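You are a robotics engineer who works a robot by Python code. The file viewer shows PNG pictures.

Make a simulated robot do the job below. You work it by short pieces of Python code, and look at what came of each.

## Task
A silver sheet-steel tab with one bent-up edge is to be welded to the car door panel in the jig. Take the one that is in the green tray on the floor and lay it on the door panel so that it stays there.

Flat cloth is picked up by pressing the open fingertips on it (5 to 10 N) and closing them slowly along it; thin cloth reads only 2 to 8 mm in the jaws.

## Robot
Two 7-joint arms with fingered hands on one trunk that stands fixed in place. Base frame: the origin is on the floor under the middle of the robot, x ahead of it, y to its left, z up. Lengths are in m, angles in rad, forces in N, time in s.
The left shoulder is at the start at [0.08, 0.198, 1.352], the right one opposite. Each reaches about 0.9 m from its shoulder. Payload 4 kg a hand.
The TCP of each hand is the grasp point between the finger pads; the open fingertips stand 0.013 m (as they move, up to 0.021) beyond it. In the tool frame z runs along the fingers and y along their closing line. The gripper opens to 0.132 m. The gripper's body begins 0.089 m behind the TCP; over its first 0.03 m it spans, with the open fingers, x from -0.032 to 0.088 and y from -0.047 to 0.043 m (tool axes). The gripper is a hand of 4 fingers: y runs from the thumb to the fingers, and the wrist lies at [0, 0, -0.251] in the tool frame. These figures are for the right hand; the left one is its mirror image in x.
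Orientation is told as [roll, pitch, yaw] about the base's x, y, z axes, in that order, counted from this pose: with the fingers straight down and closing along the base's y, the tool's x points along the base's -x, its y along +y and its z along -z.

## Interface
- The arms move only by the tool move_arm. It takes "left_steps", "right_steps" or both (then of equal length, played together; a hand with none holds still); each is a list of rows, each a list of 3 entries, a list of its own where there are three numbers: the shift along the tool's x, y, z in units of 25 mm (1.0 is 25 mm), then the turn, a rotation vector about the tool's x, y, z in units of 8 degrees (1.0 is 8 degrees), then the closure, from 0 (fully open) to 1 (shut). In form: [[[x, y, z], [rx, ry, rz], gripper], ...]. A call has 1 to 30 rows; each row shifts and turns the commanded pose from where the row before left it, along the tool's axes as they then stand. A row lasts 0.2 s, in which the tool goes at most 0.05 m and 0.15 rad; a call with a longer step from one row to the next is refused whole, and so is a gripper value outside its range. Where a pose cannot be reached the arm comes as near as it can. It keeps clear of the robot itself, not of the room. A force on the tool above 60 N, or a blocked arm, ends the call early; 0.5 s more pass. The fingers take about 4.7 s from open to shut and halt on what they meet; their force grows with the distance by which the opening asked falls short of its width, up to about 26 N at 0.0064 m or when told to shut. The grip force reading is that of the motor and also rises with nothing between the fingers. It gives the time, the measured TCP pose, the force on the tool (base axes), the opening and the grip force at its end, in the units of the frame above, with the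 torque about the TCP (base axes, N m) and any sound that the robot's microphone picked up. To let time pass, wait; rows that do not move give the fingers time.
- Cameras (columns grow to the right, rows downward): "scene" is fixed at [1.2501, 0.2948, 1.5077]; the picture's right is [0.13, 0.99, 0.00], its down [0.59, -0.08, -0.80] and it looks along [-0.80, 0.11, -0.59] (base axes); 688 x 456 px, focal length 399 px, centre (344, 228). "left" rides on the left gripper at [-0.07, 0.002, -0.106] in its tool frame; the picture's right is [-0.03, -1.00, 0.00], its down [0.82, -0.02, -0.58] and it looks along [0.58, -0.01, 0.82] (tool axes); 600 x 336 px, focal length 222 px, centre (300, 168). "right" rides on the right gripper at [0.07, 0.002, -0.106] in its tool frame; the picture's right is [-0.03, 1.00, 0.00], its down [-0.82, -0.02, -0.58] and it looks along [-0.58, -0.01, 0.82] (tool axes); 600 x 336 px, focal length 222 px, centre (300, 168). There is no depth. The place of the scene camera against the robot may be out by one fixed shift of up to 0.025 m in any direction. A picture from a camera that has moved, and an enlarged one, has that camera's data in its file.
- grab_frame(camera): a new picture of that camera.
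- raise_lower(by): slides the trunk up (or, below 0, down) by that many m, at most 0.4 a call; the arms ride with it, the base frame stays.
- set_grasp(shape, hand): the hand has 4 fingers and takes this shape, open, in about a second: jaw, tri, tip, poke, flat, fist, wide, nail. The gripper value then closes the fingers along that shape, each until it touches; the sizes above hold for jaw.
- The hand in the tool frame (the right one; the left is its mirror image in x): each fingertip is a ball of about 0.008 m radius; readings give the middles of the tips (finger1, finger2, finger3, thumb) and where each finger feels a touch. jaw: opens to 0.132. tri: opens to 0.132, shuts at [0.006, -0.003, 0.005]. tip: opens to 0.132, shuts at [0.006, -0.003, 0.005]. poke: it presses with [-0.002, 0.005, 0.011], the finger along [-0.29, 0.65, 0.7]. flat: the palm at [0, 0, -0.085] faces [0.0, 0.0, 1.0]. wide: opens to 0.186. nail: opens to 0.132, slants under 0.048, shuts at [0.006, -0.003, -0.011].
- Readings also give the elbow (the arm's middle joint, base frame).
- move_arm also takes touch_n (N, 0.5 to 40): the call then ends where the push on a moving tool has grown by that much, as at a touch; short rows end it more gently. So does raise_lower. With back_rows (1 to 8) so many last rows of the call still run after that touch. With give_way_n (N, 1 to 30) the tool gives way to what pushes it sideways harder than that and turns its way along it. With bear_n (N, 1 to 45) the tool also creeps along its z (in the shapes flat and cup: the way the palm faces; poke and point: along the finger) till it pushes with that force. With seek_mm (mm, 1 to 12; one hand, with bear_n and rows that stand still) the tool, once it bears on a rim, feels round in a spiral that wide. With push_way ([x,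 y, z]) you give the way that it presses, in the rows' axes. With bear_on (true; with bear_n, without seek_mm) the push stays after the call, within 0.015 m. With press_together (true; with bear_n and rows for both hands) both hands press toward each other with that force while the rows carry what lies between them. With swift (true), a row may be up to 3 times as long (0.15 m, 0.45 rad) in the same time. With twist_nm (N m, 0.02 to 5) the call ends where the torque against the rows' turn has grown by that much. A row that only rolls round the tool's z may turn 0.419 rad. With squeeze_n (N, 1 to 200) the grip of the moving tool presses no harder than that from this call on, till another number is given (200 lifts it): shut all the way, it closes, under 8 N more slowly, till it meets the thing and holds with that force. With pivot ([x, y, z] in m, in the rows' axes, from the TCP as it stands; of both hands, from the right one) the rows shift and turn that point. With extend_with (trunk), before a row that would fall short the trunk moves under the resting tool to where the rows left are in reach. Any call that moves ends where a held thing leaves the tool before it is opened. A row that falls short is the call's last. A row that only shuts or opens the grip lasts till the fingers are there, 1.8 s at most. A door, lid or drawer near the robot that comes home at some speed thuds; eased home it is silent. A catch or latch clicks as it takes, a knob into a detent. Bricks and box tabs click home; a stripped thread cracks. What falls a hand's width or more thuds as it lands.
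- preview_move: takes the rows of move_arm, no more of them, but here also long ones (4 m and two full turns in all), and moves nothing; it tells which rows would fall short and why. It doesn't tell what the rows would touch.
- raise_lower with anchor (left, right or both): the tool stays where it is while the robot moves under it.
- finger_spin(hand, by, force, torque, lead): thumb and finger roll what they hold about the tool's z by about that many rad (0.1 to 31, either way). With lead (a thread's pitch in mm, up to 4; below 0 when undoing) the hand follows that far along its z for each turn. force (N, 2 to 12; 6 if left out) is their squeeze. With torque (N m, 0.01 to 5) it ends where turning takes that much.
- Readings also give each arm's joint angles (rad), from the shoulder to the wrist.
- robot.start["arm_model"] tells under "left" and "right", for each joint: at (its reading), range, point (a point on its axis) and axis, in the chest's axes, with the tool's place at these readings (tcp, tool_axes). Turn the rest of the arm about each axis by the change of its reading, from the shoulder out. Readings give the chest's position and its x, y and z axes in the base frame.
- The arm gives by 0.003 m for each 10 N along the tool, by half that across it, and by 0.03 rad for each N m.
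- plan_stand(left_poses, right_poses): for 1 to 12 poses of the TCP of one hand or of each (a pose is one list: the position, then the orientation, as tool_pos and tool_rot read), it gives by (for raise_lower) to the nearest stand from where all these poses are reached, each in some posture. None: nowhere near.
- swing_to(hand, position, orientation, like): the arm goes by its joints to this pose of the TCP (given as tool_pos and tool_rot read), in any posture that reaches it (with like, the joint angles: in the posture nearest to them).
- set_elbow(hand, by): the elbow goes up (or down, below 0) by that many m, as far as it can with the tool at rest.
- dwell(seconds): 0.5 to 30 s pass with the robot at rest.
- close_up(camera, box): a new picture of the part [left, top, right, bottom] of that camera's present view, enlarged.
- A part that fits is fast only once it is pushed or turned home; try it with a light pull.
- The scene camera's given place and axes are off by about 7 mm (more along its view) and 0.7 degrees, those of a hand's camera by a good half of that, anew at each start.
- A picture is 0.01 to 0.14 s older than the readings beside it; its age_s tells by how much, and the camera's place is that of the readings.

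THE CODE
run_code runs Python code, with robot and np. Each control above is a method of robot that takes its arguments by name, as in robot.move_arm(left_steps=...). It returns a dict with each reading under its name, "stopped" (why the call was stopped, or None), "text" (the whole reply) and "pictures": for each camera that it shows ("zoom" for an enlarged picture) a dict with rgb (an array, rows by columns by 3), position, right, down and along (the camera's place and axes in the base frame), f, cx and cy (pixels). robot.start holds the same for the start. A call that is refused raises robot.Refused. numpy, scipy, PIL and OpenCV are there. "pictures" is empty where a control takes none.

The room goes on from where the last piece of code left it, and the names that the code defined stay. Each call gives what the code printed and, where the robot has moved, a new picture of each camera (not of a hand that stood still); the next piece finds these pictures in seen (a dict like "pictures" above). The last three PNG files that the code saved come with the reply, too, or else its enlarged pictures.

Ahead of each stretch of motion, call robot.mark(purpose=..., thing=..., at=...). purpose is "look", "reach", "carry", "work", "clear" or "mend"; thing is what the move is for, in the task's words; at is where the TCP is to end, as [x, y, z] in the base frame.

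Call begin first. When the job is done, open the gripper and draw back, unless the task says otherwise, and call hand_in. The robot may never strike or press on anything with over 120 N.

Request:
begin()

```text
The code runs in /workdir/runs/start0.
time_s: 0.0
left_tool_pos: [0.6451, 0.4058, 1.1695]
left_tool_rot: [-0.001, -0.001, 0.001]
left_ft_force: [0.1, -0.1, -0.1]
left_moment: [0.02, 0.0, -0.01]
left_gripper_width: 0.1321
left_grip_force: 0.1
left_shape: jaw
left_fingertips: [[-0.0176, 0.0741, 0.0056], [0.0181, 0.0741, 0.005], [0.018, -0.0741, 0.005], [-0.0183, -0.0737, 0.005]]
left_joint angles: [0.351, 1.054, 0.796, 0.079, 0.981, -2.496, 2.201]
left_elbow: [0.3592, 0.3008, 1.3542]
right_tool_pos: [0.6479, 0.0943, 1.1713]
right_tool_rot: [0.0, 0.0, 0.0]
right_ft_force: [0.6, 0.5, 0.1]
right_moment: [0.02, 0.0, -0.03]
right_gripper_width: 0.1316
right_grip_force: 0.2
right_shape: jaw
right_fingertips: [[0.018, 0.0741, 0.0055], [-0.0186, 0.0732, 0.0056], [-0.0185, -0.074, 0.0051], [0.0177, -0.0746, 0.0054]]
right_joint angles: [-0.475, 1.445, -0.066, 0.613, 2.054, 2.627, 0.958]
right_elbow: [0.3813, -0.0406, 1.3327]
trunk travel left (down, up): [-0.762, 0.078]
chest position: [0.0052, 0.0015, 1.3503]
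chest axes: [[1.0, 0.0004, -0.0039], [-0.0004, 1.0, -0.0017], [0.0039, 0.0017, 1.0]]
at 0 s; pictures: scene, right, left
```

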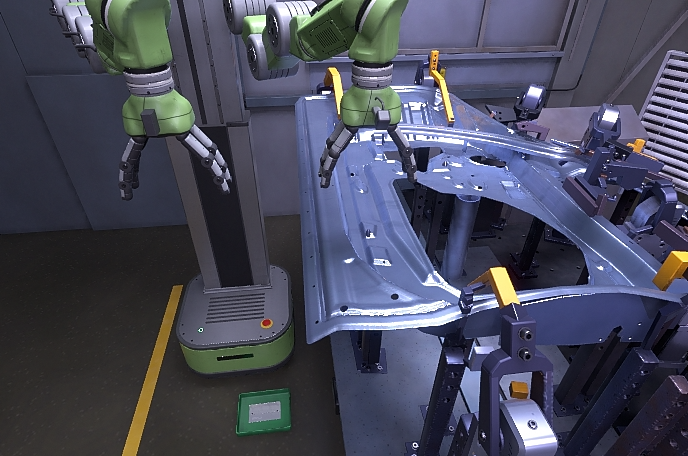

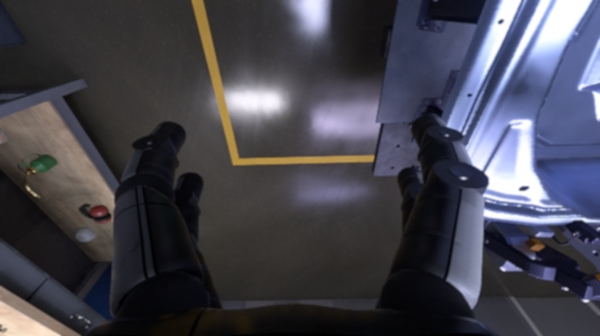

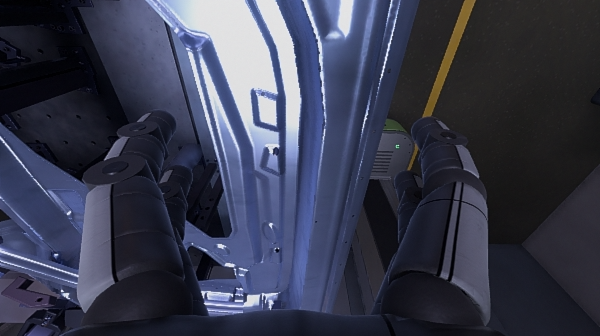

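```python
import json
print(robot.start.keys())
for k,v in robot.start['pictures'].items():
    print(k,{a:b for a,b in v.items() if a!='rgb'})
print(robot.start['arm_model'])
r=robot.close_up(camera='scene',box=[215,375,315,445])
r2=robot.close_up(camera='scene',box=[280,70,688,350])
z1=r['pictures']['zoom'];z2=r2['pictures']['zoom']
print({a:b for a,b in z1.items() if a!='rgb'}, z1['rgb'].shape)
```

```text
dict_keys(['stopped', 'text', 'time_s', 'left_tool_pos', 'left_tool_rot', 'left_ft_force', 'left_moment', 'left_gripper_width', 'left_grip_force', 'left_shape', 'left_fingertips', 'left_joint angles', 'left_elbow', 'right_tool_pos', 'right_tool_rot', 'right_ft_force', 'right_moment', 'right_gripper_width', 'right_grip_force', 'right_shape', 'right_fingertips', 'right_joint angles', 'right_elbow', 'trunk travel left (down, up)', 'chest position', 'chest axes', 'pictures', 'arm_model'])
scene {'position': array([1.2501, 0.2948, 1.5077]), 'right': array([0.1315, 0.9913, 0.    ]), 'down': array([ 0.5897, -0.0782, -0.8038]), 'along': array([-0.7968,  0.1057, -0.5949]), 'f': 399.0, 'cx': 344.0, 'cy': 228.0, 'age_s': 0.085}
right {'position': array([0.5772, 0.0942, 1.2783]), 'right': array([2.510e-02, 9.997e-01, 6.000e-04]), 'down': array([ 0.8159, -0.0209,  0.5778]), 'along': array([ 0.5776, -0.014 , -0.8162]), 'f': 222.5, 'cx': 300.0, 'cy': 168.0, 'age_s': 0.094}
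left {'position': array([0.7138, 0.407 , 1.2764]), 'right': array([ 2.510e-02, -9.997e-01, -6.000e-04]), 'down': array([-0.8156, -0.0209,  0.5782]), 'along': array([-0.5781, -0.014 , -0.8159]), 'f': 222.5, 'cx': 300.0, 'cy': 168.0, 'age_s': 0.085}
{'left': {'at': [0.35081, 1.05505, 0.79674, 0.07924, 0.98053, -2.496, 2.20034], 'range': [[-1.8675, 1.8675], [-1.15192, 2.16421], [-0.45379, 1.65806], [0.03491, 2.56563], [-2.86234, 2.86234], [-2.86234, 2.86234], [-3.00197, 3.00197]], 'point': [[0.0744, 0.1951, 0.1008], [0.0748, 0.1952, 0.0008], [0.2123, 0.2456, -0.0814], [0.3541, 0.2975, 0.0004], [0.4519, 0.3332, 0.0015], [0.6339, 0.3998, 0.0754], [0.6344, 0.4001, 0.0054]], 'axis': [[-0.0039, -0.0017, 1.0], [0.3437, -0.9391, -0.0003], [0.3437, -0.9391, -0.0003], [0.3437, -0.9391, -0.0003], [-0.8775, -0.321, -0.3563], [-0.514, -0.7014, 0.4938], [-0.0073, -0.0037, 1.0]], 'slides': [False, False, False, False, False, False, False], 'tcp': [0.6357, 0.4008, -0.1759], 'tool_axes': [[-1.0, 0.0006, -0.0073], [0.0006, 1.0, 0.0037], [0.0073, 0.0037, -1.0]]}, 'right': {'at': [-0.47456, 1.44443, -0.06702, 0.61191, 2.05513, 2.62759, 0.95888], 'range': [[-1.8675, 1.8675], [-1.15192, 2.16421], [-0.45379, 1.65806], [0.03491, 2.56563], [-2.86234, 2.86234], [-2.86234, 2.86234], [-3.00197, 3.00197]], 'point': [[0.0744, -0.2, 0.1001], [0.0748, -0.1998, 0.0001], [0.223, -0.1236, -0.0204], [0.3758, -0.0452, -0.0165], [0.4681, 0.0023, -0.0093], [0.6364, 0.0887, 0.0758], [0.6369, 0.089, 0.0058]], 'axis': [[0.0039, 0.0017, -1.0], [0.4569, -0.8895, 0.0003], [0.4569, -0.8895, 0.0003], [0.4569, -0.8895, 0.0003], [0.8111, 0.4168, 0.4103], [0.5012, 0.7106, -0.4938], [0.0073, 0.0039, -1.0]], 'slides': [False, False, False, False, False, False, False], 'tcp': [0.6383, 0.0897, -0.1756], 'tool_axes': [[-1.0, 0.0003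, -0.0073], [0.0002, 1.0, 0.0039], [0.0073, 0.0039, -1.0]]}}
{'position': array([1.2501, 0.2948, 1.5077]), 'right': array([0.1315, 0.9913, 0.    ]), 'down': array([ 0.5897, -0.0782, -0.8038]), 'along': array([-0.7968,  0.1057, -0.5949]), 'f': 2599.2, 'cx': 858.6, 'cy': -957.6, 'age_s': 0.085} (456, 688, 3)
at 0 s; pictures: 002_zoom.png, 003_zoom.png
```

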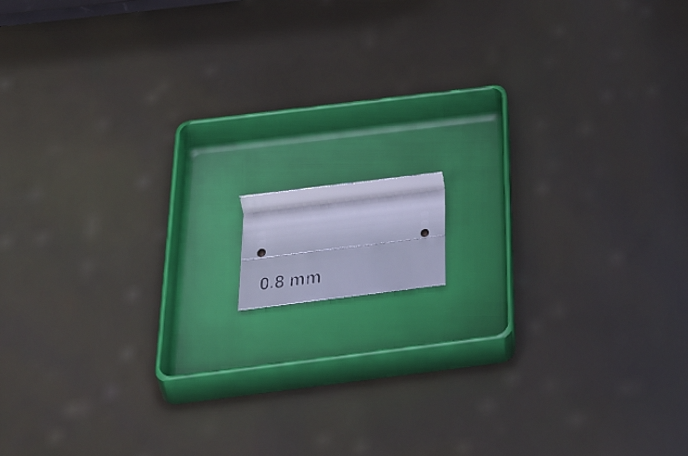

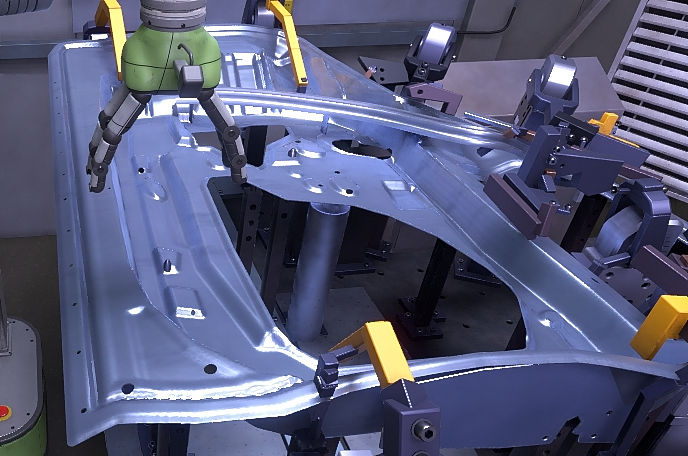

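```python
from PIL import Image
from scipy.spatial.transform import Rotation as Ro
def ray(c,u,v):
    d=np.array(c['along'])+np.array(c['right'])*(u-c['cx'])/c['f']+np.array(c['down'])*(v-c['cy'])/c['f']
    return np.array(c['position']),d/np.linalg.norm(d)
def onz(c,u,v,z):
    p,d=ray(c,u,v); return p+d*(z-p[2])/d[2]
def proj(c,P):
    q=np.array(P)-c['position']; z=q@c['along']
    return np.array([c['cx']+c['f']*(q@c['right'])/z, c['cy']+c['f']*(q@c['down'])/z])
def tri(obs):
    A=np.zeros((3,3));b=np.zeros(3)
    for c,u,v in obs:
        p,d=ray(c,u,v);M=np.eye(3)-np.outer(d,d);A+=M;b+=M@p
    P=np.linalg.solve(A,b)
    return P,[np.round(proj(c,P)-[u,v],1) for c,u,v in obs]
np.set_printoptions(precision=4,suppress=True)
for n,(u,v) in dict(fl=(241,196),fr=(442,172),cl=(243,213),cr=(444,189),ml=(241,259),mr=(445,235),nl=(238,310),nr=(445,285)).items():
    print(n,onz(z1,u,v,0.004),onz(z1,u,v,0.03))
for n,(u,v) in dict(a=(178,124),b=(505,86),c=(513,333),d=(157,378)).items():
    print(n,onz(z1,u,v,0.0),onz(z1,u,v,0.03))
print(onz(z1,165,403,0),onz(z1,510,360,0))
z3=robot.close_up(camera='scene',box=[242,396,290,428])['pictures']['zoom']
z4=robot.close_up(camera='left',box=[150,0,450,168])['pictures']['zoom']
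z5=robot.close_up(camera='scene',box=[295,190,475,350])['pictures']['zoom']
```

```text
fl [0.3553 0.0348 0.004 ] [0.3707 0.0393 0.03  ]
fr [0.3557 0.156  0.004 ] [0.3712 0.1584 0.03  ]
cl [0.3664 0.0366 0.004 ] [0.3817 0.0411 0.03  ]
cr [0.367  0.1571 0.004 ] [0.3822 0.1595 0.03  ]
ml [0.3953 0.0371 0.004 ] [0.4101 0.0415 0.03  ]
mr [0.3964 0.1576 0.004 ] [0.4111 0.16   0.03  ]
nl [0.4264 0.0371 0.004 ] [0.4406 0.0416 0.03  ]
nr [0.4273 0.1575 0.004 ] [0.4415 0.1598 0.03  ]
a [ 0.2997 -0.0076  0.    ] [ 0.3186 -0.0016  0.03  ]
b [0.3006 0.1953 0.    ] [0.3195 0.1973 0.03  ]
c [0.4591 0.1963 0.    ] [0.4749 0.1983 0.03  ]
d [ 0.4584 -0.0075 -0.    ] [ 0.4741 -0.0014  0.03  ]
[ 0.4734 -0.0017  0.    ] [0.4747 0.1942 0.    ]
at 0 s; pictures: 004_zoom.png, 005_zoom.png, 006_zoom.png
```

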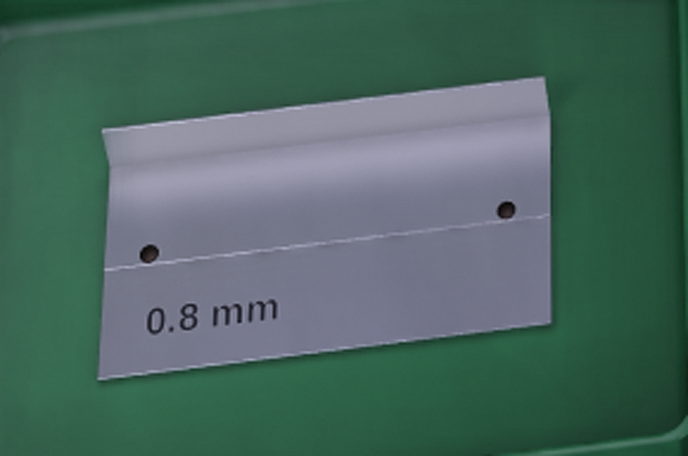

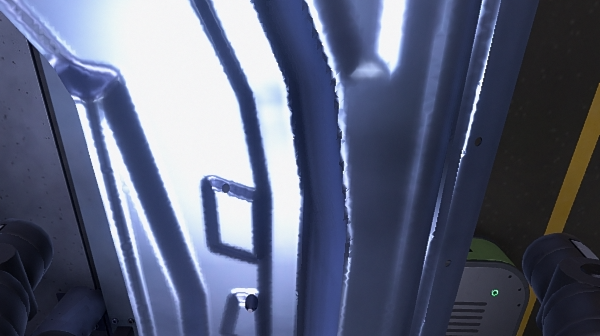

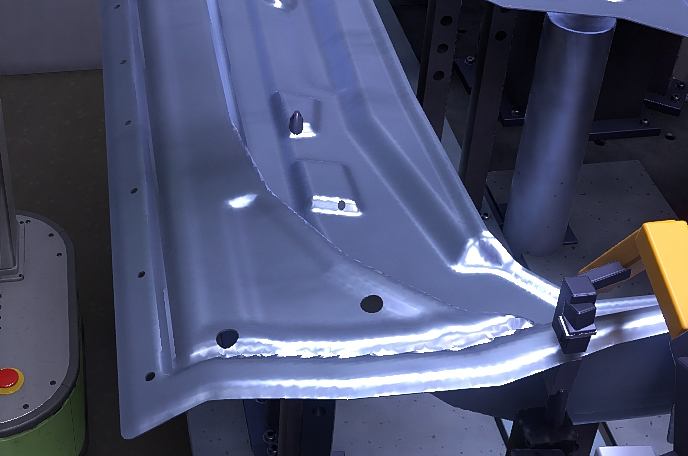

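```python
S=robot.start['pictures']
print('pin',tri([(z5,296,122),(z4,251,302)]))
print('hole',tri([(z5,341.5,205),(z4,226,187)]))
z6=robot.close_up(camera='right',box=[360,0,600,260])['pictures']['zoom']
z7=robot.close_up(camera='left',box=[150,130,450,320])['pictures']['zoom']
z8=robot.close_up(camera='scene',box=[0,0,440,290])['pictures']['zoom']
for yaw in (np.pi/2,-np.pi/2):
    for k in ('left_poses','right_poses'):
        try:
            r=robot.plan_stand(**{k:[[0.367,0.097,0.02,0,0,yaw]]});print(k,yaw,r['text'])
        except Exception as e: print(e)
```

```text
pin (array([0.5083, 0.4484, 0.9345]), [array([-3.2, -0.2]), array([-2.9, -0.7])])
hole (array([0.607 , 0.4656, 0.9264]), [array([-4.4,  0.3]), array([-4.4, -0.7])])
left_poses 1.5707963267948966 by: -0.7
right_poses 1.5707963267948966 by: -0.7
left_poses -1.5707963267948966 by: -0.6
right_poses -1.5707963267948966 by: -0.7
at 0 s; pictures: scene, 007_zoom.png, 008_zoom.png, 009_zoom.png
```

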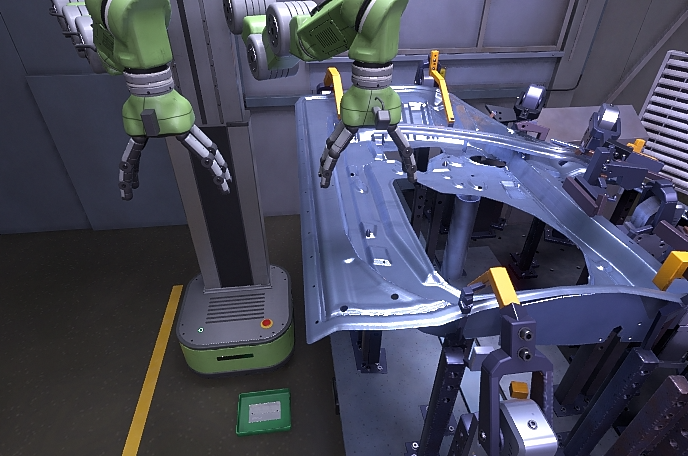

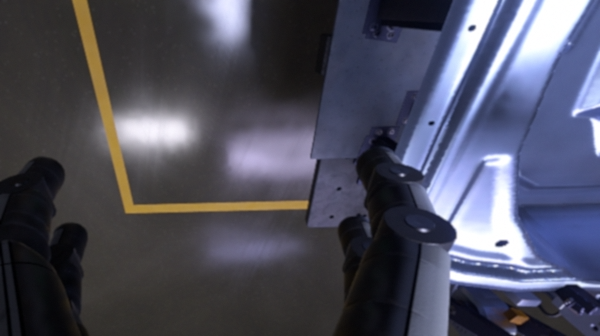

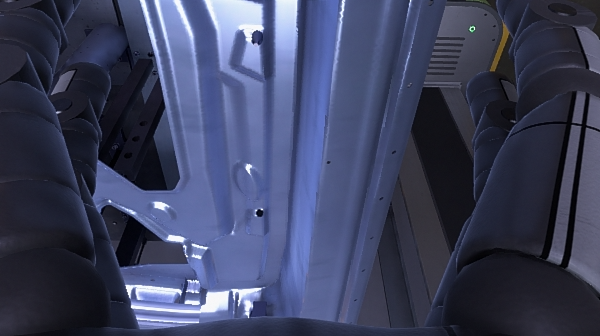

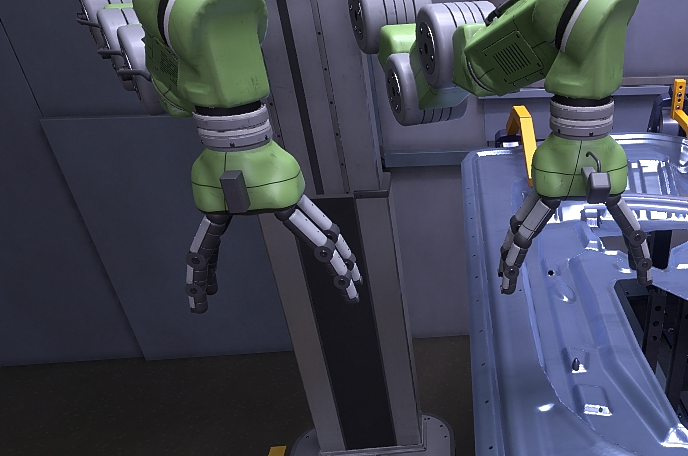

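```python
from PIL import ImageDraw
R0=np.diag([-1.,1,-1])
def Rof(rpy): return Ro.from_euler('xyz',rpy).as_matrix()@R0
def rpyof(R): return Ro.from_matrix(R@R0).as_euler('xyz')
st=robot.start
tips={h:np.array(st[h+'_tool_pos'])+np.array(st[h+'_fingertips'])@Rof(st[h+'_tool_rot']).T for h in('left','right')}
za=robot.close_up(camera='scene',box=[110,130,240,216])['pictures']['zoom']
zb=robot.close_up(camera='scene',box=[305,120,435,206])['pictures']['zoom']
def overlay(c,P,name,rad=None,col='red'):
    im=Image.fromarray(c['rgb']);d=ImageDraw.Draw(im)
    for p in P:
        u,v=proj(c,p); r=3 if rad is None else rad*c['f']/((np.array(p)-c['position'])@c['along'])
        d.ellipse([u-r,v-r,u+r,v+r],outline=col)
    im.save(name)
overlay(za,tips['right'],'a.png',0.008);overlay(zb,tips['left'],'b.png',0.008)
print(tips)
for uv in [(307,344),(303,250),(299,150),(296,102)]:
    print([onz(S['scene'],*uv,z) for z in (0.9,0.95,1.0)])
```

```text
{'left': array([[0.6626, 0.4799, 1.1638],
       [0.6269, 0.4799, 1.1644],
       [0.6272, 0.3317, 1.1646],
       [0.6635, 0.3321, 1.1646]]), 'right': array([[0.6299, 0.1684, 1.1658],
       [0.6665, 0.1675, 1.1657],
       [0.6664, 0.0203, 1.1662],
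       [0.6302, 0.0197, 1.1659]])}
[array([0.7825, 0.2882, 0.9   ]), array([0.821 , 0.2888, 0.95  ]), array([0.8595, 0.2893, 1.    ])]
[array([0.5107, 0.2943, 0.9   ]), array([0.5715, 0.2944, 0.95  ]), array([0.6323, 0.2944, 1.    ])]
[array([-0.0366,  0.3076,  0.9   ]), array([0.0692, 0.3065, 0.95  ]), array([0.1751, 0.3055, 1.    ])]
[array([-0.5296,  0.3146,  0.9   ]), array([-0.3832,  0.313 ,  0.95  ]), array([-0.2367,  0.3114,  1.    ])]
at 0 s; pictures: a.png, b.png
```

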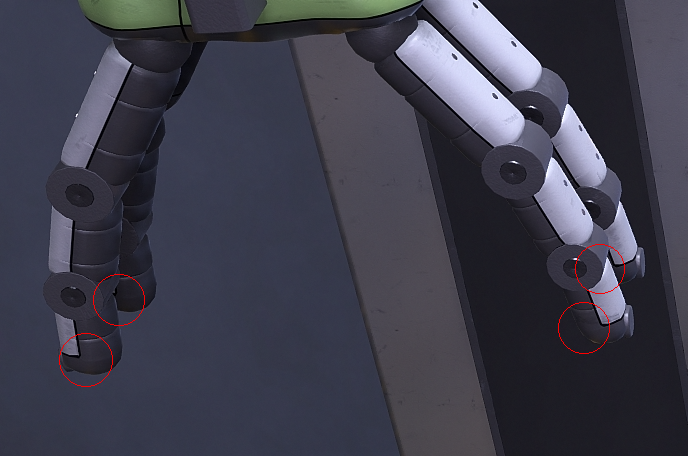

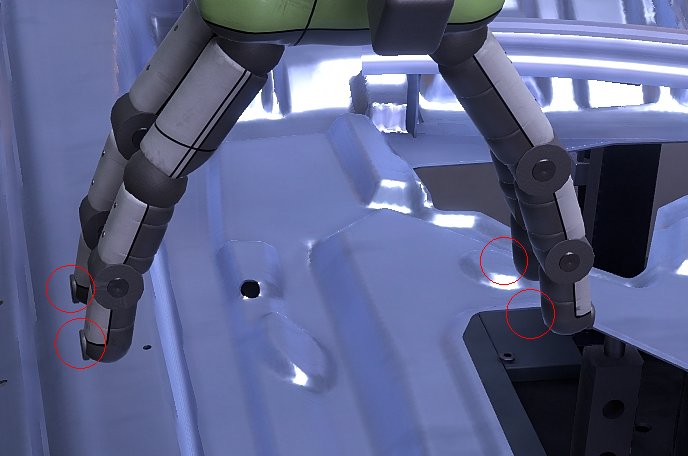

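```python
l1=robot.close_up(camera='left',box=[230,0,430,112])['pictures']['zoom']
l2=robot.close_up(camera='left',box=[210,100,410,212])['pictures']['zoom']
r1=robot.close_up(camera='right',box=[440,80,600,240])['pictures']['zoom']
```

```text
at 0 s; pictures: 017_zoom.png, 018_zoom.png, 019_zoom.png
```

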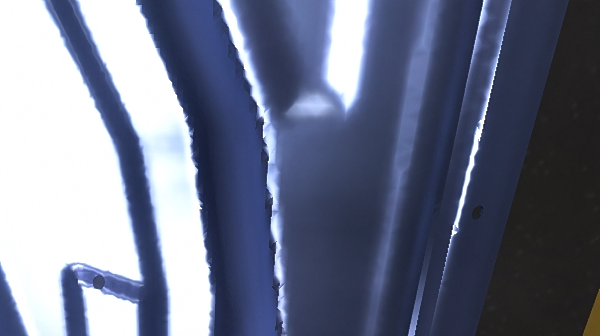

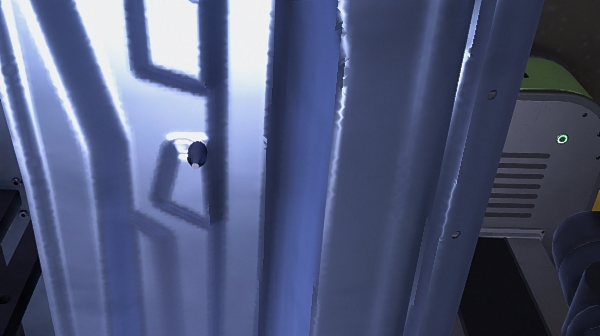

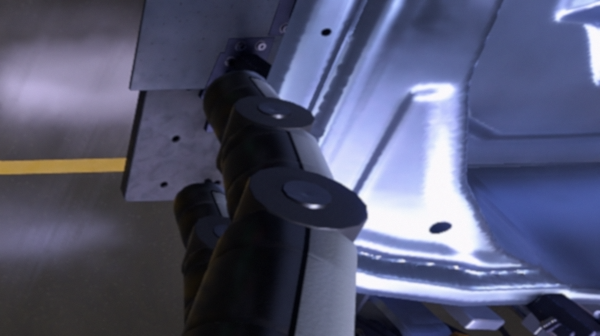

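```python
s1=robot.close_up(camera='scene',box=[298,250,448,350])['pictures']['zoom']
s2=robot.close_up(camera='scene',box=[295,165,445,265])['pictures']['zoom']
s3=robot.close_up(camera='scene',box=[400,125,560,231])['pictures']['zoom']
```

```text
at 0 s; pictures: 020_zoom.png, 021_zoom.png, 022_zoom.png
```

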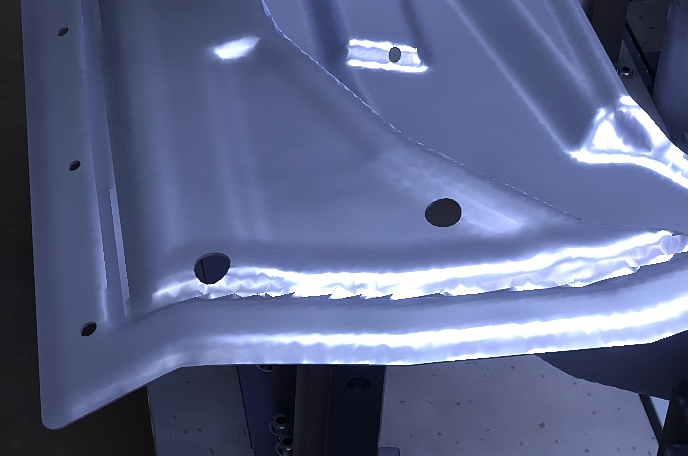

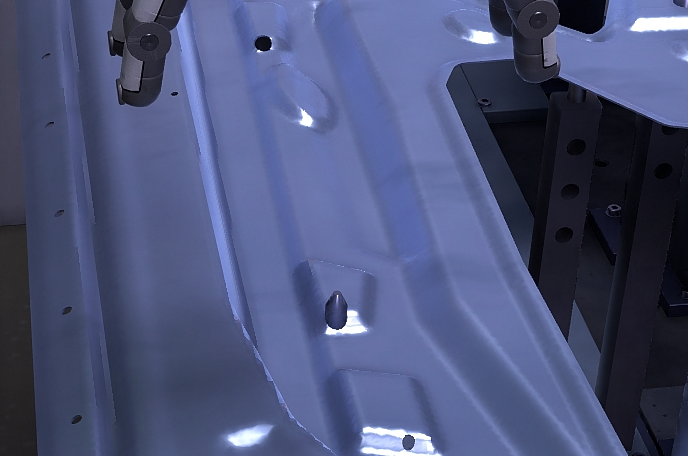

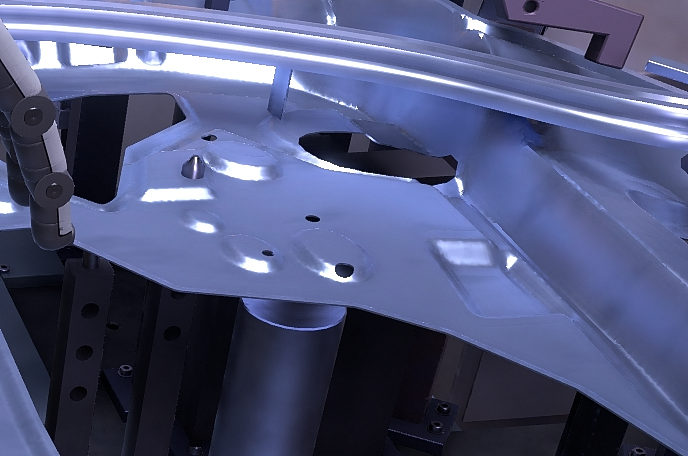

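```python
sh=dict(A=(s1,89,329),B=(s1,74,165),C=(s1,63,32),D=(s2,67,310),E=(s2,59,213),F=(s2,49,124),G=(s2,46,55))
for o in [(l1,477,212),(l2,492,95),(l2,456,234),(z6,472,28),(r1,326,32)]:
    print(o[1:])
    for k,s in sh.items():
        P,e=tri([o,s]); 
        if 0.85<P[2]<1.1: print('  ',k,P,e)
print('big',tri([(s1,443,212),(r1,440,228)]))
print('small',tri([(s2,174,94),(z7,328,162)]))
print('black',tri([(s2,263,43),(z7,259,213)]))
print('dent',tri([(s1,236,47),(l1,313,104),(r1,432,92)]))
print('led',tri([(S['scene'],201,330),(l2,562,139)]))
s4=robot.close_up(camera='scene',box=[160,250,400,456])['pictures']['zoom']
```

```text
(477, 212)
   B [0.6551 0.2954 0.9345] [array([-32.8, -21.2]), array([-35.5, -20.1])]
   C [0.6615 0.3073 1.0065] [array([-5.8, -3.1]), array([-5.2, -2.6])]
   D [0.6678 0.3164 1.062 ] [array([27.9, 13.8]), array([21.1, 10.1])]
(492, 95)
   B [0.5424 0.2841 0.8517] [array([-44.6, -45.1]), array([-60.1, -53.8])]
   C [0.5646 0.2974 0.9384] [array([-27.3, -22.1]), array([-31.2, -23.1])]
   D [0.5867 0.3082 1.0084] [array([-4.4, -3. ]), array([-4.2, -2.7])]
   E [0.6074 0.3175 1.0667] [array([26., 16.]), array([21.3, 12.7])]
(456, 234)
   A [0.5356 0.2955 0.8502] [array([ -27.7, -175.8]), array([ -53.9, -226.3])]
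   C [0.4453 0.2899 0.8684] [array([-35.3, -49.8]), array([-48.4, -61.5])]
   D [0.4739 0.2996 0.9405] [array([-22.3, -24.1]), array([-26.8, -26.8])]
   E [0.5104 0.3097 1.01  ] [array([-2.7, -2.4]), array([-2.8, -2.3])]
   F [0.5459 0.3183 1.071 ] [array([26.5, 20.4]), array([23.2, 17.2])]
(472, 28)
   B [0.6121 0.3351 0.9105] [array([-40.6,  17.6]), array([ 45.8, -54.3])]
   C [0.5989 0.3195 0.962 ] [array([-17.2,   6.6]), array([ 17.3, -19. ])]
   D [0.59   0.3063 1.0049] [array([ 8.5, -3. ]), array([-7.6,  8. ])]
   E [0.5835 0.2949 1.0425] [array([ 38.9, -12.3]), array([-30.8,  31.1])]
   F [0.5786 0.2838 1.0768] [array([ 75.3, -21.7]), array([-52.1,  51. ])]
(326, 32)
   A [0.7108 0.3369 0.9061] [array([-51.9,  15.2]), array([ 55.7, -56.6])]
   B [0.6851 0.3194 0.9601] [array([-22.4,   5.5]), array([ 21. , -19.9])]
   C [0.6659 0.3054 1.0046] [array([10.7, -2.2]), array([-8.8,  8. ])]
   D [0.6514 0.2938 1.0415] [array([47. , -8.3]), array([-34. ,  29.8])]
   E [0.6396 0.2838 1.0739] [array([ 89.6, -13.3]), array([-56.8,  48.8])]
big (array([0.8056, 0.4345, 1.0224]), [array([-9.8, 11.6]), array([10.8,  0.4])])
small (array([0.4277, 0.3751, 1.0239]), [array([-3.2, -2.5]), array([-1.7, -1.6])])
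black (array([0.1937, 0.4578, 0.9203]), [array([-3.4, -1.9]), array([-1.4, -1.1])])
dent (array([0.6978, 0.3735, 1.0178]), [array([-10.9,   4.9]), array([ -2.6, -10.6]), array([11.7, -4.5])])
led (array([ 0.1084, -0.1501,  0.1911]), [array([-0.3, -0.2]), array([-0.7, -0.5])])
at 0 s; pictures: 023_zoom.png
```

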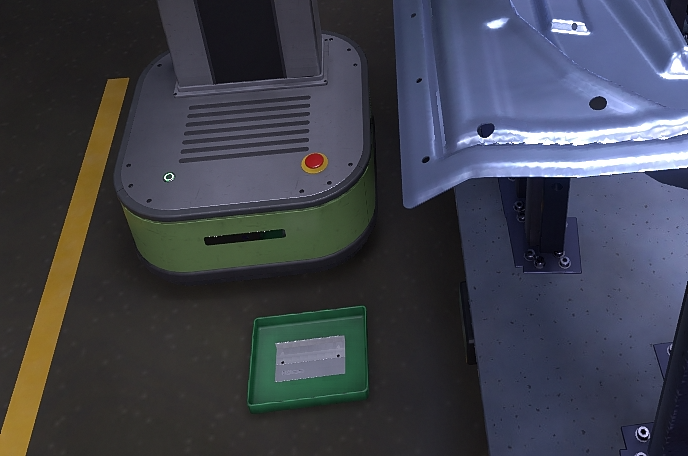

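```python
from scipy.optimize import least_squares
import cv2
def adj(c,x):
    c=dict(c);B=np.array([c['right'],c['down'],c['along']]).T
    B2=B@Ro.from_rotvec(x[3:]).as_matrix()
    c['position']=np.array(c['position'])+B@x[:3];c['right'],c['down'],c['along']=B2.T;return c
feat={'C':[('s',s1,63,32),('l',l1,477,212),('r',r1,326,32)],
'D':[('s',s2,67,310),('l',l2,492,95),('r',z6,472,28)],
'E':[('s',s2,59,213),('l',l2,456,234)],
'big':[('s',s1,443,212),('r',r1,440,228)],
'small':[('s',s2,174,94),('l',z7,328,162)],
'black':[('s',s2,263,43),('l',z7,259,213)],
'hole':[('s',s1,395,54),('l',l1,98.5,282)],
'led':[('s',s4,168.5,177),('l',l2,562,139)]}
known=[(za,tips['right'][2],95,348),(za,tips['right'][3],130,288),(za,tips['right'][1],603,318),(zb,tips['left'][3],108,338),(zb,tips['left'][0],564,310)]
def cams(x): return dict(s=x[:6],l=x[6:12],r=x[12:18])
def res(x):
    X=cams(x);out=[]
    for k,ob in feat.items():
        o=[(adj(c,X[n]),u,v) for n,c,u,v in ob];P,_=tri(o)
        for c,u,v in o: out+=list((proj(c,P)-[u,v])/1.0)
    for c,P,u,v in known: out+=list((proj(adj(c,X['s']),P)-[u,v])/6)
    out+=list(x[:3]/0.014)+list(x[3:6]/0.009)
    for o in (6,12): out+=list(x[o:o+3]/0.003)+list(x[o+3:o+6]/0.006)
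    return np.array(out)
sol=least_squares(res,np.zeros(18),x_scale=0.01);X=cams(sol.x);print(X,sol.cost)
for k,ob in feat.items(): print(k,tri([(adj(c,X[n]),u,v) for n,c,u,v in ob]))
zc=adj(z3,X['s'])
for uv in [(110,167),(550,114),(552,323),(98,380)]: print(onz(zc,*uv,0.004))
for uv in [(307,344),(303,250),(299,150),(296,102)]: print(onz(adj(S['scene'],X['s']),*uv,1.0))
def ortho(c,z,xr,yr,res=0.001,name='o.png'):
    xs=np.arange(xr[0],xr[1],res);ys=np.arange(yr[0],yr[1],res)
    YY,XX=np.meshgrid(ys,xs);P=np.stack([XX,YY,np.full_like(XX,z)],-1)-c['position']
    d=P@c['along'];u=c['cx']+c['f']*(P@c['right'])/d;v=c['cy']+c['f']*(P@c['down'])/d
    im=Image.fromarray(cv2.remap(c['rgb'],u.astype('f4'),v.astype('f4'),cv2.INTER_CUBIC));D=ImageDraw.Draw(im)
    for x in np.arange(np.ceil(xr[0]*20)/20,xr[1],0.05):
        D.text((0,(x-xr[0])/res),'%.2f'%x,fill='yellow')
        for y in np.arange(np.ceil(yr[0]*20)/20,yr[1],0.05):
            a,b=(y-yr[0])/res,(x-xr[0])/res;D.ellipse([a-1,b-1,a+1,b+1],fill='red');D.text((a,0),'%.2f'%y,fill='yellow')
    im.save(name)
s5=robot.close_up(camera='scene',box=[290,140,600,346])['pictures']['zoom']
l5=robot.close_up(camera='left',box=[60,0,560,280])['pictures']['zoom']
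ortho(adj(s5,X['s']),0.92,(0.05,0.85),(0.27,0.95),name='o1.png')
ortho(adj(l5,X['l']),0.92,(0.05,0.85),(0.27,0.95),name='o2.png')
r5=robot.close_up(camera='right',box=[360,0,600,240])['pictures']['zoom']
ortho(adj(r5,X['r']),0.92,(0.05,0.85),(0.27,0.95),name='o3.png')
```

```text
{'s': array([-0.0093,  0.0026,  0.0103,  0.002 ,  0.0011, -0.003 ]), 'l': array([ 0.0024, -0.0015, -0.0012,  0.0025,  0.0023, -0.0009]), 'r': array([ 0.0007, -0.0013, -0.003 ,  0.0014,  0.0051, -0.0019])} 2.8876841989975537
C (array([0.6632, 0.3019, 1.0064]), [array([ 0.2, -0. ]), array([-0.1,  0.2]), array([-0.2,  0. ])])
D (array([0.5876, 0.3025, 1.0068]), [array([ 0. , -0.2]), array([ 0. , -0.4]), array([ 0.1, -0.2])])
E (array([0.5089, 0.3035, 1.0062]), [array([0.2, 0.2]), array([0.1, 0.2])])
big (array([0.8005, 0.4293, 1.0246]), [array([-0.1,  0.2]), array([ 0.1, -0. ])])
small (array([0.4199, 0.3691, 1.0161]), [array([-0.,  0.]), array([-0., -0.])])
black (array([0.1837, 0.4529, 0.912 ]), [array([-0.1,  0. ]), array([-0., -0.])])
hole (array([0.6098, 0.4589, 0.9303]), [array([-0.1,  0.1]), array([-0.1,  0. ])])
led (array([ 0.1254, -0.1452,  0.2126]), [array([-0., -0.]), array([-0.1,  0. ])])
[0.3611 0.034  0.004 ]
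[0.3612 0.154  0.004 ]
[0.4209 0.1543 0.004 ]
[0.421  0.0343 0.004 ]
[0.8567 0.2823 1.    ]
[0.6325 0.2872 1.    ]
[0.1803 0.2977 1.    ]
[-0.2281  0.3032  1.    ]
at 0 s; pictures: o1.png, o2.png, o3.png
```

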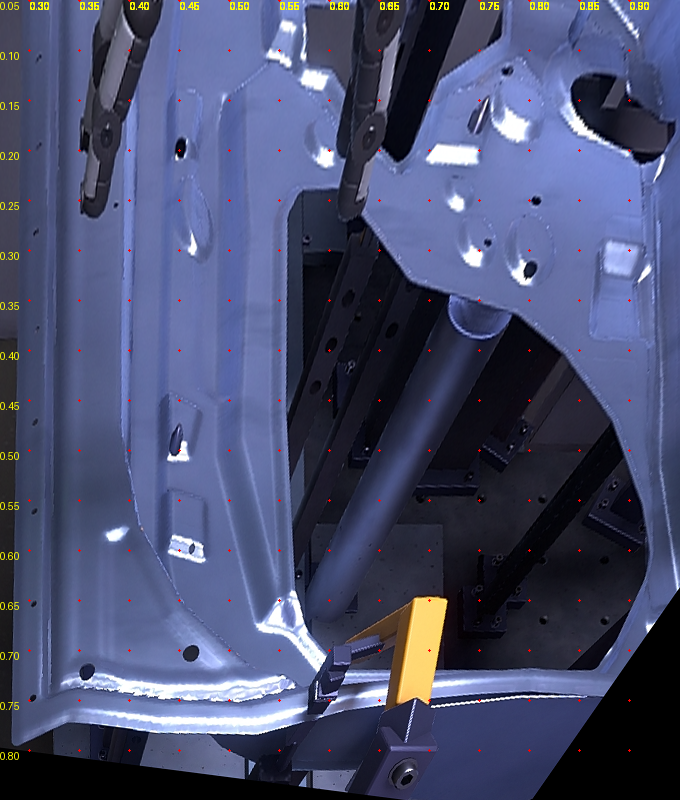

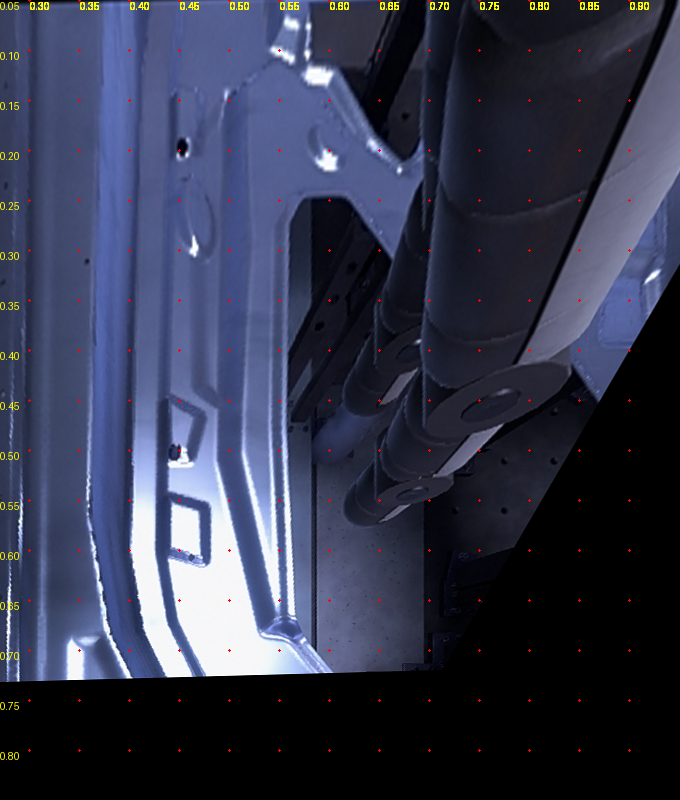

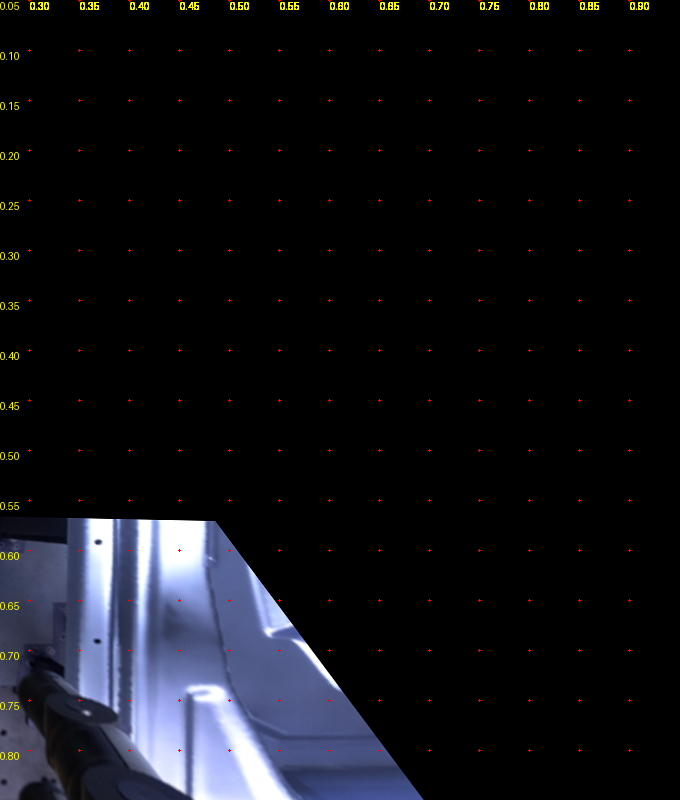

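```python
from scipy.interpolate import PchipInterpolator, CubicSpline
from scipy.spatial.transform import Slerp
last=robot.start
def pose(h,r=None):
    r=r or last; return np.array(r[h+'_tool_pos']),Rof(r[h+'_tool_rot'])
def rows_from(poses,grips):
    out=[]
    for (p0,Ra),(p1,Rb),g in zip(poses[:-1],poses[1:],grips):
        out.append([list(map(float,Ra.T@(p1-p0)/0.025)),list(map(float,Ro.from_matrix(Ra.T@Rb).as_rotvec()/np.radians(8))),float(g)])
    return out
def ease(n,a=0.25):
    t=(np.arange(n)+.5)/n;v=np.minimum(1,np.minimum(t,1-t)/a);s=np.r_[0,np.cumsum(v)];return s/s[-1]
def path(h,ctrl,Rend,n,rot=(0,1),start=None):
    # Bezier through control points, by arc length
    p,R=start or pose(h);C=np.array([p]+[np.array(c,float) for c in ctrl]);from math import comb
    t=np.linspace(0,1,400);k=len(C)-1
    B=sum(comb(k,i)*((1-t)**(k-i)*t**i)[:,None]*C[i] for i in range(k+1))
    L=np.r_[0,np.cumsum(np.linalg.norm(np.diff(B,axis=0),axis=1))]+1e-9*t
    s=ease(n);P=np.stack([np.interp(s*L[-1],L,B[:,i]) for i in range(3)],1)
    sl=Slerp([0,1],Ro.from_matrix([R,Rend]));Rs=sl(np.clip((s-rot[0])/(rot[1]-rot[0]),0,1)).as_matrix()
    return list(zip(P,Rs))
def chk(rows): return max(np.linalg.norm(r[0])*.025 for r in rows),max(np.linalg.norm(r[1])*np.radians(8) for r in rows)
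AM=robot.start['arm_model'];chest0=np.array(st['chest position']);CA=np.array(st['chest axes']).T
def fk(h,q,dz=0):
    m=AM[h];pts=np.array(m['point']+[m['tcp']]);ax=np.array(m['axis'],float);T=np.array(m['tool_axes']).T
    for i in range(7):
        Q=Ro.from_rotvec(ax[i]/np.linalg.norm(ax[i])*(q[i]-m['at'][i])).as_matrix()
        pts[i+1:]=(pts[i+1:]-pts[i])@Q.T+pts[i];ax[i+1:]=ax[i+1:]@Q.T;T=Q@T
    return pts@CA.T+chest0+[0,0,dz],CA@T
def ik(h,p,R,q0,dz=0):
    rg=np.array(AM[h]['range'])
    def f(q):
        P,T=fk(h,q,dz);return np.r_[(P[-1]-p)*10,Ro.from_matrix(R.T@T).as_rotvec()*2,(q-q0)*0.02]
    s=least_squares(f,np.clip(q0,rg[:,0]+1e-4,rg[:,1]-1e-4),bounds=(rg[:,0],rg[:,1]));return s.x,np.linalg.norm(s.fun[:6])
Rg=Rof([0,0,-np.pi/2])
pl=path('left',[[0.62,0.15,1.17],[0.52,0.08,1.17],[0.45,0.085,0.98]],Rg,20)
pr=path('right',[[0.69,-0.1,1.171],[0.66,-0.24,1.171]],Rof([0,0,-0.5]),14)
pr+= [pr[-1]]*6
rl=rows_from(pl,np.linspace(0.04,0.76,20));rr=rows_from(pr,[0]*20);print(chk(rl),chk(rr))
q=np.array(st['left_joint angles'])
for (p,R),(p2,_) in list(zip(pl,pr))[::2]:
    q,e=ik('left',p,R,q);print(p,p2,np.round(q,2),round(e,3))
for dz in(-0.6,-0.65,-0.7):
    q2=q
    for z in (0.25,0.15,0.02):
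        q2,e=ik('left',np.array([0.361,0.094,z]),Rg,q2,dz);print(dz,z,np.round(q2,2),round(e,3),fk('left',q2,dz)[0][2:4].ravel())
print(robot.preview_move(left_steps=rl,right_steps=rr)['text'])
```

```text
(np.float64(0.03319869132641293), np.float64(0.10478642175300999)) (np.float64(0.031876603270436836), np.float64(0.047297297297297376))
[0.6451 0.4058 1.1695] [0.6479 0.0943 1.1713] [ 0.35  1.1   0.72  0.1   0.97 -2.48  2.18] 0.0
[0.6437 0.3926 1.1695] [0.6516 0.0765 1.1713] [ 0.33  1.06  0.79  0.09  0.98 -2.5   2.18] 0.0
[0.6385 0.3531 1.1695] [0.6613 0.0227 1.1712] [ 0.27  0.94  0.95  0.06  1.03 -2.56  2.16] 0.0
[0.6264 0.2912 1.1688] [ 0.6691 -0.0406  1.1711] [ 0.17  0.79  1.17  0.03  1.1  -2.64  2.13] 0.0
[0.6071 0.2278 1.1652] [ 0.6724 -0.1042  1.1711] [ 0.06  0.63  1.36  0.03  1.17 -2.73  2.11] 0.0
[0.5788 0.1689 1.1544] [ 0.6704 -0.1679  1.171 ] [-0.06  0.45  1.55  0.04  1.22 -2.77  2.06] 0.0
[0.5411 0.1215 1.1284] [ 0.6635 -0.2221  1.171 ] [-0.16  0.19  1.66  0.21  1.3  -2.86  2.03] 0.028
[0.5016 0.0947 1.0829] [ 0.66  -0.24   1.171] [-0.24 -0.11  1.66  0.53  1.3  -2.86  1.9 ] 0.059
[0.4706 0.0857 1.0289] [ 0.66  -0.24   1.171] [-0.28 -0.31  1.55  0.82  1.28 -2.85  1.73] 0.0
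[0.4547 0.0848 0.9924] [ 0.66  -0.24   1.171] [-0.29 -0.36  1.38  1.02  1.24 -2.8   1.57] 0.0
[0.45  0.085 0.98 ] [ 0.66  -0.24   1.171] [-0.29 -0.37  1.32  1.08  1.22 -2.78  1.51] 0.0
-0.6 0.25 [-0.35 -0.61  0.95  1.46  0.82 -2.26  1.17] 0.001 [-0.0105  0.2299  0.6129  0.0744  0.1989  0.4668]
-0.6 0.15 [-0.35 -0.48  0.7   1.32  0.6  -1.87  0.95] 0.0 [0.0074 0.2233 0.6013 0.0755 0.1984 0.4456]
-0.6 0.02 [-0.35 -0.19  0.37  0.97  0.39 -1.37  0.74] 0.0 [0.0501 0.2077 0.5856 0.1123 0.185  0.4271]
-0.65 0.25 [-0.35 -0.64  1.06  1.51  0.99 -2.51  1.34] 0.0 [-0.0143  0.2312  0.5658  0.081   0.1964  0.4273]
-0.65 0.15 [-0.35 -0.52  0.77  1.44  0.71 -2.08  1.06] 0.0 [0.0009 0.2257 0.5551 0.0725 0.1995 0.4012]
-0.65 0.02 [-0.35 -0.31  0.47  1.16  0.47 -1.58  0.82] 0.0 [0.0323 0.2142 0.5404 0.0914 0.1926 0.3806]
-0.7 0.25 [-0.35 -0.72  1.28  1.46  1.17 -2.73  1.52] 0.0 [-0.024   0.2348  0.5241  0.0884  0.1937  0.4008]
-0.7 0.15 [-0.35 -0.59  0.91  1.49  0.83 -2.28  1.18] 0.0 [-0.0077  0.2288  0.5108  0.0747  0.1987  0.3632]
-0.7 0.02 [-0.35 -0.41  0.6   1.28  0.55 -1.77  0.9 ] 0.0 [0.0166 0.2199 0.4966 0.0795 0.197  0.3385]
left hand would fall short: row 12, 13 (row 12: joint 3, 6 at its end (1 is at the shoulder); short by 0.012 m and 0.035 rad; another posture of the arm reaches the last pose; with extend_with the robot looks for a place from which the rows are in reach)
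left fingertips at the last pose, as now bent (base frame): [[0.521, 0.065, 0.975], [0.521, 0.101, 0.975], [0.373, 0.101, 0.976], [0.373, 0.065, 0.975]]
right fingertips at the last pose, as now bent (base frame): [[0.675, -0.17, 1.166], [0.707, -0.187, 1.166], [0.636, -0.317, 1.166], [0.604, -0.299, 1.166]]
at 0 s; pictures: scene
```

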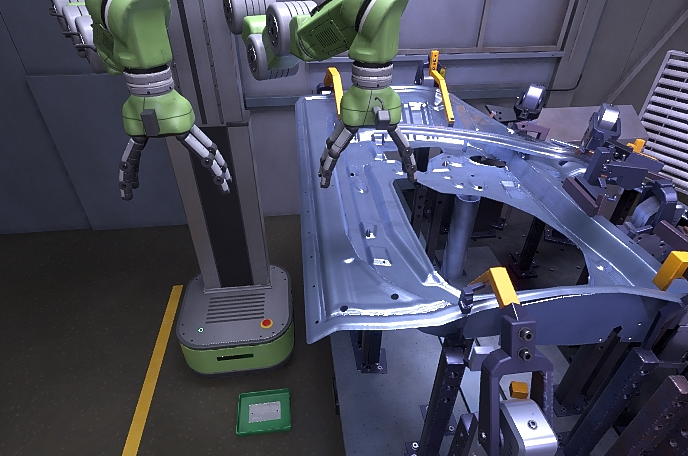

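```python
za2=adj(robot.close_up(camera='scene',box=[205,0,385,119])['pictures']['zoom'],X['s'])
P,T=fk('left',np.array(st['left_joint angles']));ax=np.array([-0.3437,0.9391,0])
pts=[]
for i in (1,2,3):
    for s in(-0.06,0,0.06): pts.append(P[i]+ax*s)
overlay(za2,pts,'a.png')
for dz in (0,0.07):
  for tp in ([0.375,0.49,0.93],[0.375,0.44,0.93],[0.375,0.49,1.06],[0.45,0.35,1.08],[0.55,0.33,1.03],[0.26,0.68,0.94]):
    q2,e=ik('left',np.array(tp),Rof([0,0,0]),np.array([0.7,0,1.3,0.8,1.2,-2.7,2.0]),dz);print(dz,tp,np.round(q2,2),round(e,3),fk('left',q2,dz)[0][2:5].ravel())
```

```text
0 [0.375, 0.49, 0.93] [ 0.78 -0.2   1.08  1.06  1.   -2.51  1.78] 0.0 [0.0559 0.1729 1.186  0.1637 0.2801 1.1061 0.2376 0.3534 1.1073]
0 [0.375, 0.44, 0.93] [ 0.69 -0.36  1.15  1.16  1.02 -2.55  1.91] 0.0 [0.0343 0.1592 1.1933 0.1461 0.2514 1.1013 0.2265 0.3175 1.1041]
0 [0.375, 0.49, 1.06] [ 0.78 -0.25  1.66  0.66  1.3  -2.86  2.09] 0.023 [0.0506 0.1676 1.1877 0.1722 0.2886 1.1962 0.2454 0.3611 1.211 ]
0 [0.45, 0.35, 1.08] [ 0.39 -0.35  1.66  0.82  1.3  -2.86  2.48] 0.224 [0.0271 0.1749 1.1926 0.1855 0.2405 1.1842 0.2797 0.2794 1.2059]
0 [0.55, 0.33, 1.03] [ 0.28  0.14  1.26  0.59  1.09 -2.63  2.39] 0.0 [0.1024 0.2032 1.1842 0.2675 0.25   1.1907 0.3675 0.2782 1.1973]
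0 [0.26, 0.68, 0.94] [ 1.21  0.3   0.76  0.8   0.89 -2.37  1.24] 0.0 [0.097  0.2425 1.1898 0.1543 0.3963 1.1391 0.1906 0.4936 1.1323]
0.07 [0.375, 0.49, 0.93] [ 0.78 -0.18  0.92  1.03  0.79 -2.21  1.57] 0.0 [0.0586 0.1756 1.2553 0.1578 0.2743 1.1557 0.2309 0.3467 1.1399]
0.07 [0.375, 0.44, 0.93] [ 0.69 -0.32  0.98  1.14  0.81 -2.25  1.69] 0.0 [0.0386 0.1627 1.2613 0.1392 0.2457 1.1496 0.2189 0.3113 1.1358]
0.07 [0.375, 0.49, 1.06] [ 0.78 -0.24  1.32  0.94  1.18 -2.73  1.97] 0.0 [0.052  0.1691 1.2572 0.1692 0.2855 1.2103 0.2428 0.3585 1.2206]
0.07 [0.45, 0.35, 1.08] [ 0.39 -0.36  1.54  0.84  1.16 -2.71  2.34] 0.0 [0.0252 0.1742 1.2633 0.1813 0.2388 1.2323 0.2771 0.2784 1.2419]
0.07 [0.55, 0.33, 1.03] [ 0.28  0.12  1.04  0.74  0.93 -2.43  2.22] 0.0 [0.0987 0.2021 1.2537 0.2606 0.248  1.2191 0.3607 0.2763 1.2157]
0.07 [0.26, 0.68, 0.94] [ 1.21  0.31  0.65  0.73  0.7  -2.08  1.06] 0.0 [0.0976 0.2443 1.2604 0.1527 0.3921 1.1924 0.1881 0.4868 1.1677]
at 0 s; pictures: a.png
```

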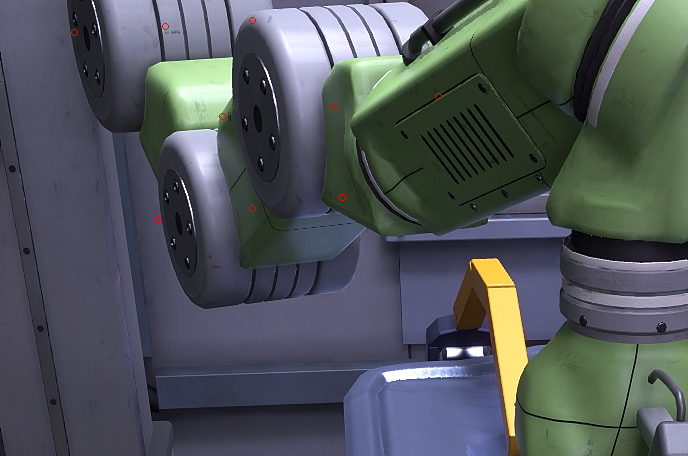

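```python
pl=path('left',[[0.63,0.2,1.17],[0.58,0.09,1.15],[0.52,0.09,1.0]],Rg,20)
pr=path('right',[[0.72,-0.05,1.171],[0.715,-0.2,1.171]],Rof([0,0,-0.47]),14)
pr+= [pr[-1]]*6
rl=rows_from(pl,np.linspace(0.04,0.76,20));rr=rows_from(pr,[0]*20);print(chk(rl),chk(rr))
pv=robot.preview_move(left_steps=rl,right_steps=rr)['text'];print(pv)
if 'short' not in pv.split('\n')[0] or 'no row' in pv:
    robot.mark(purpose='reach',thing='sheet-steel tab in the green tray',at=[0.52,0.09,1.0])
    last=robot.move_arm(left_steps=rl,right_steps=rr);print(last['text']);m1=last
    robot.close_up(camera='scene',box=[150,0,450,200])
```

```text
(np.float64(0.028972210947955893), np.float64(0.10478642175300999)) (np.float64(0.028853950177734795), np.float64(0.04445945945945952))
every row is in reach
left fingertips at the last pose, as now bent (base frame): [[0.591, 0.07, 0.995], [0.591, 0.106, 0.995], [0.443, 0.106, 0.996], [0.443, 0.07, 0.995]]
right fingertips at the last pose, as now bent (base frame): [[0.728, -0.129, 1.167], [0.76, -0.145, 1.167], [0.693, -0.277, 1.166], [0.661, -0.261, 1.166]]
time_s: 5.3
left_tool_pos: [0.5169, 0.0873, 1.0023]
left_tool_rot: [-0.001, 0.006, -1.572]
left_ft_force: [-0.3, 0.0, 0.1]
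left_moment: [-0.02, -0.01, -0.02]
left_gripper_width: 0.0315
left_grip_force: 0.1
left_shape: jaw
left_fingertips: [[-0.0181, 0.0234, 0.0048], [0.0182, 0.023, 0.0056], [0.0179, -0.0231, 0.0046], [-0.0177, -0.0225, 0.0048]]
left_joint angles: [-0.25, -0.136, 1.491, 0.576, 0.983, -2.505, 1.236]
left_elbow: [0.2262, 0.1581, 1.1807]
right_tool_pos: [0.715, -0.2042, 1.1719]
right_tool_rot: [0.004, 0.006, -0.467]
right_ft_force: [0.7, -0.6, -0.6]
right_moment: [-0.01, 0.0, 0.01]
right_gripper_width: 0.1316
right_grip_force: 0.0
right_shape: jaw
right_fingertips: [[0.018, 0.0741, 0.0055], [-0.0186, 0.0732, 0.0056], [-0.0185, -0.074, 0.0051], [0.0177, -0.0746, 0.0054]]
right_joint angles: [0.012, 1.452, -0.054, 0.588, 2.056, 2.63, 0.937]
right_elbow: [0.4217, -0.2012, 1.336]
left joints allow a turn about the tool's z of: [4.538, -1.92]
right joints allow a turn about the tool's z of: [2.094, -4.189]
trunk travel left (down, up): [-0.762, 0.078]
chest position: [0.004, 0.0, 1.3489]
chest axes: [[1.0, 0.0, -0.0033], [0.0, 1.0, 0.0003], [0.0033, -0.0003, 1.0]]
at 5 s; pictures: scene, right, left, 032_zoom.png
```

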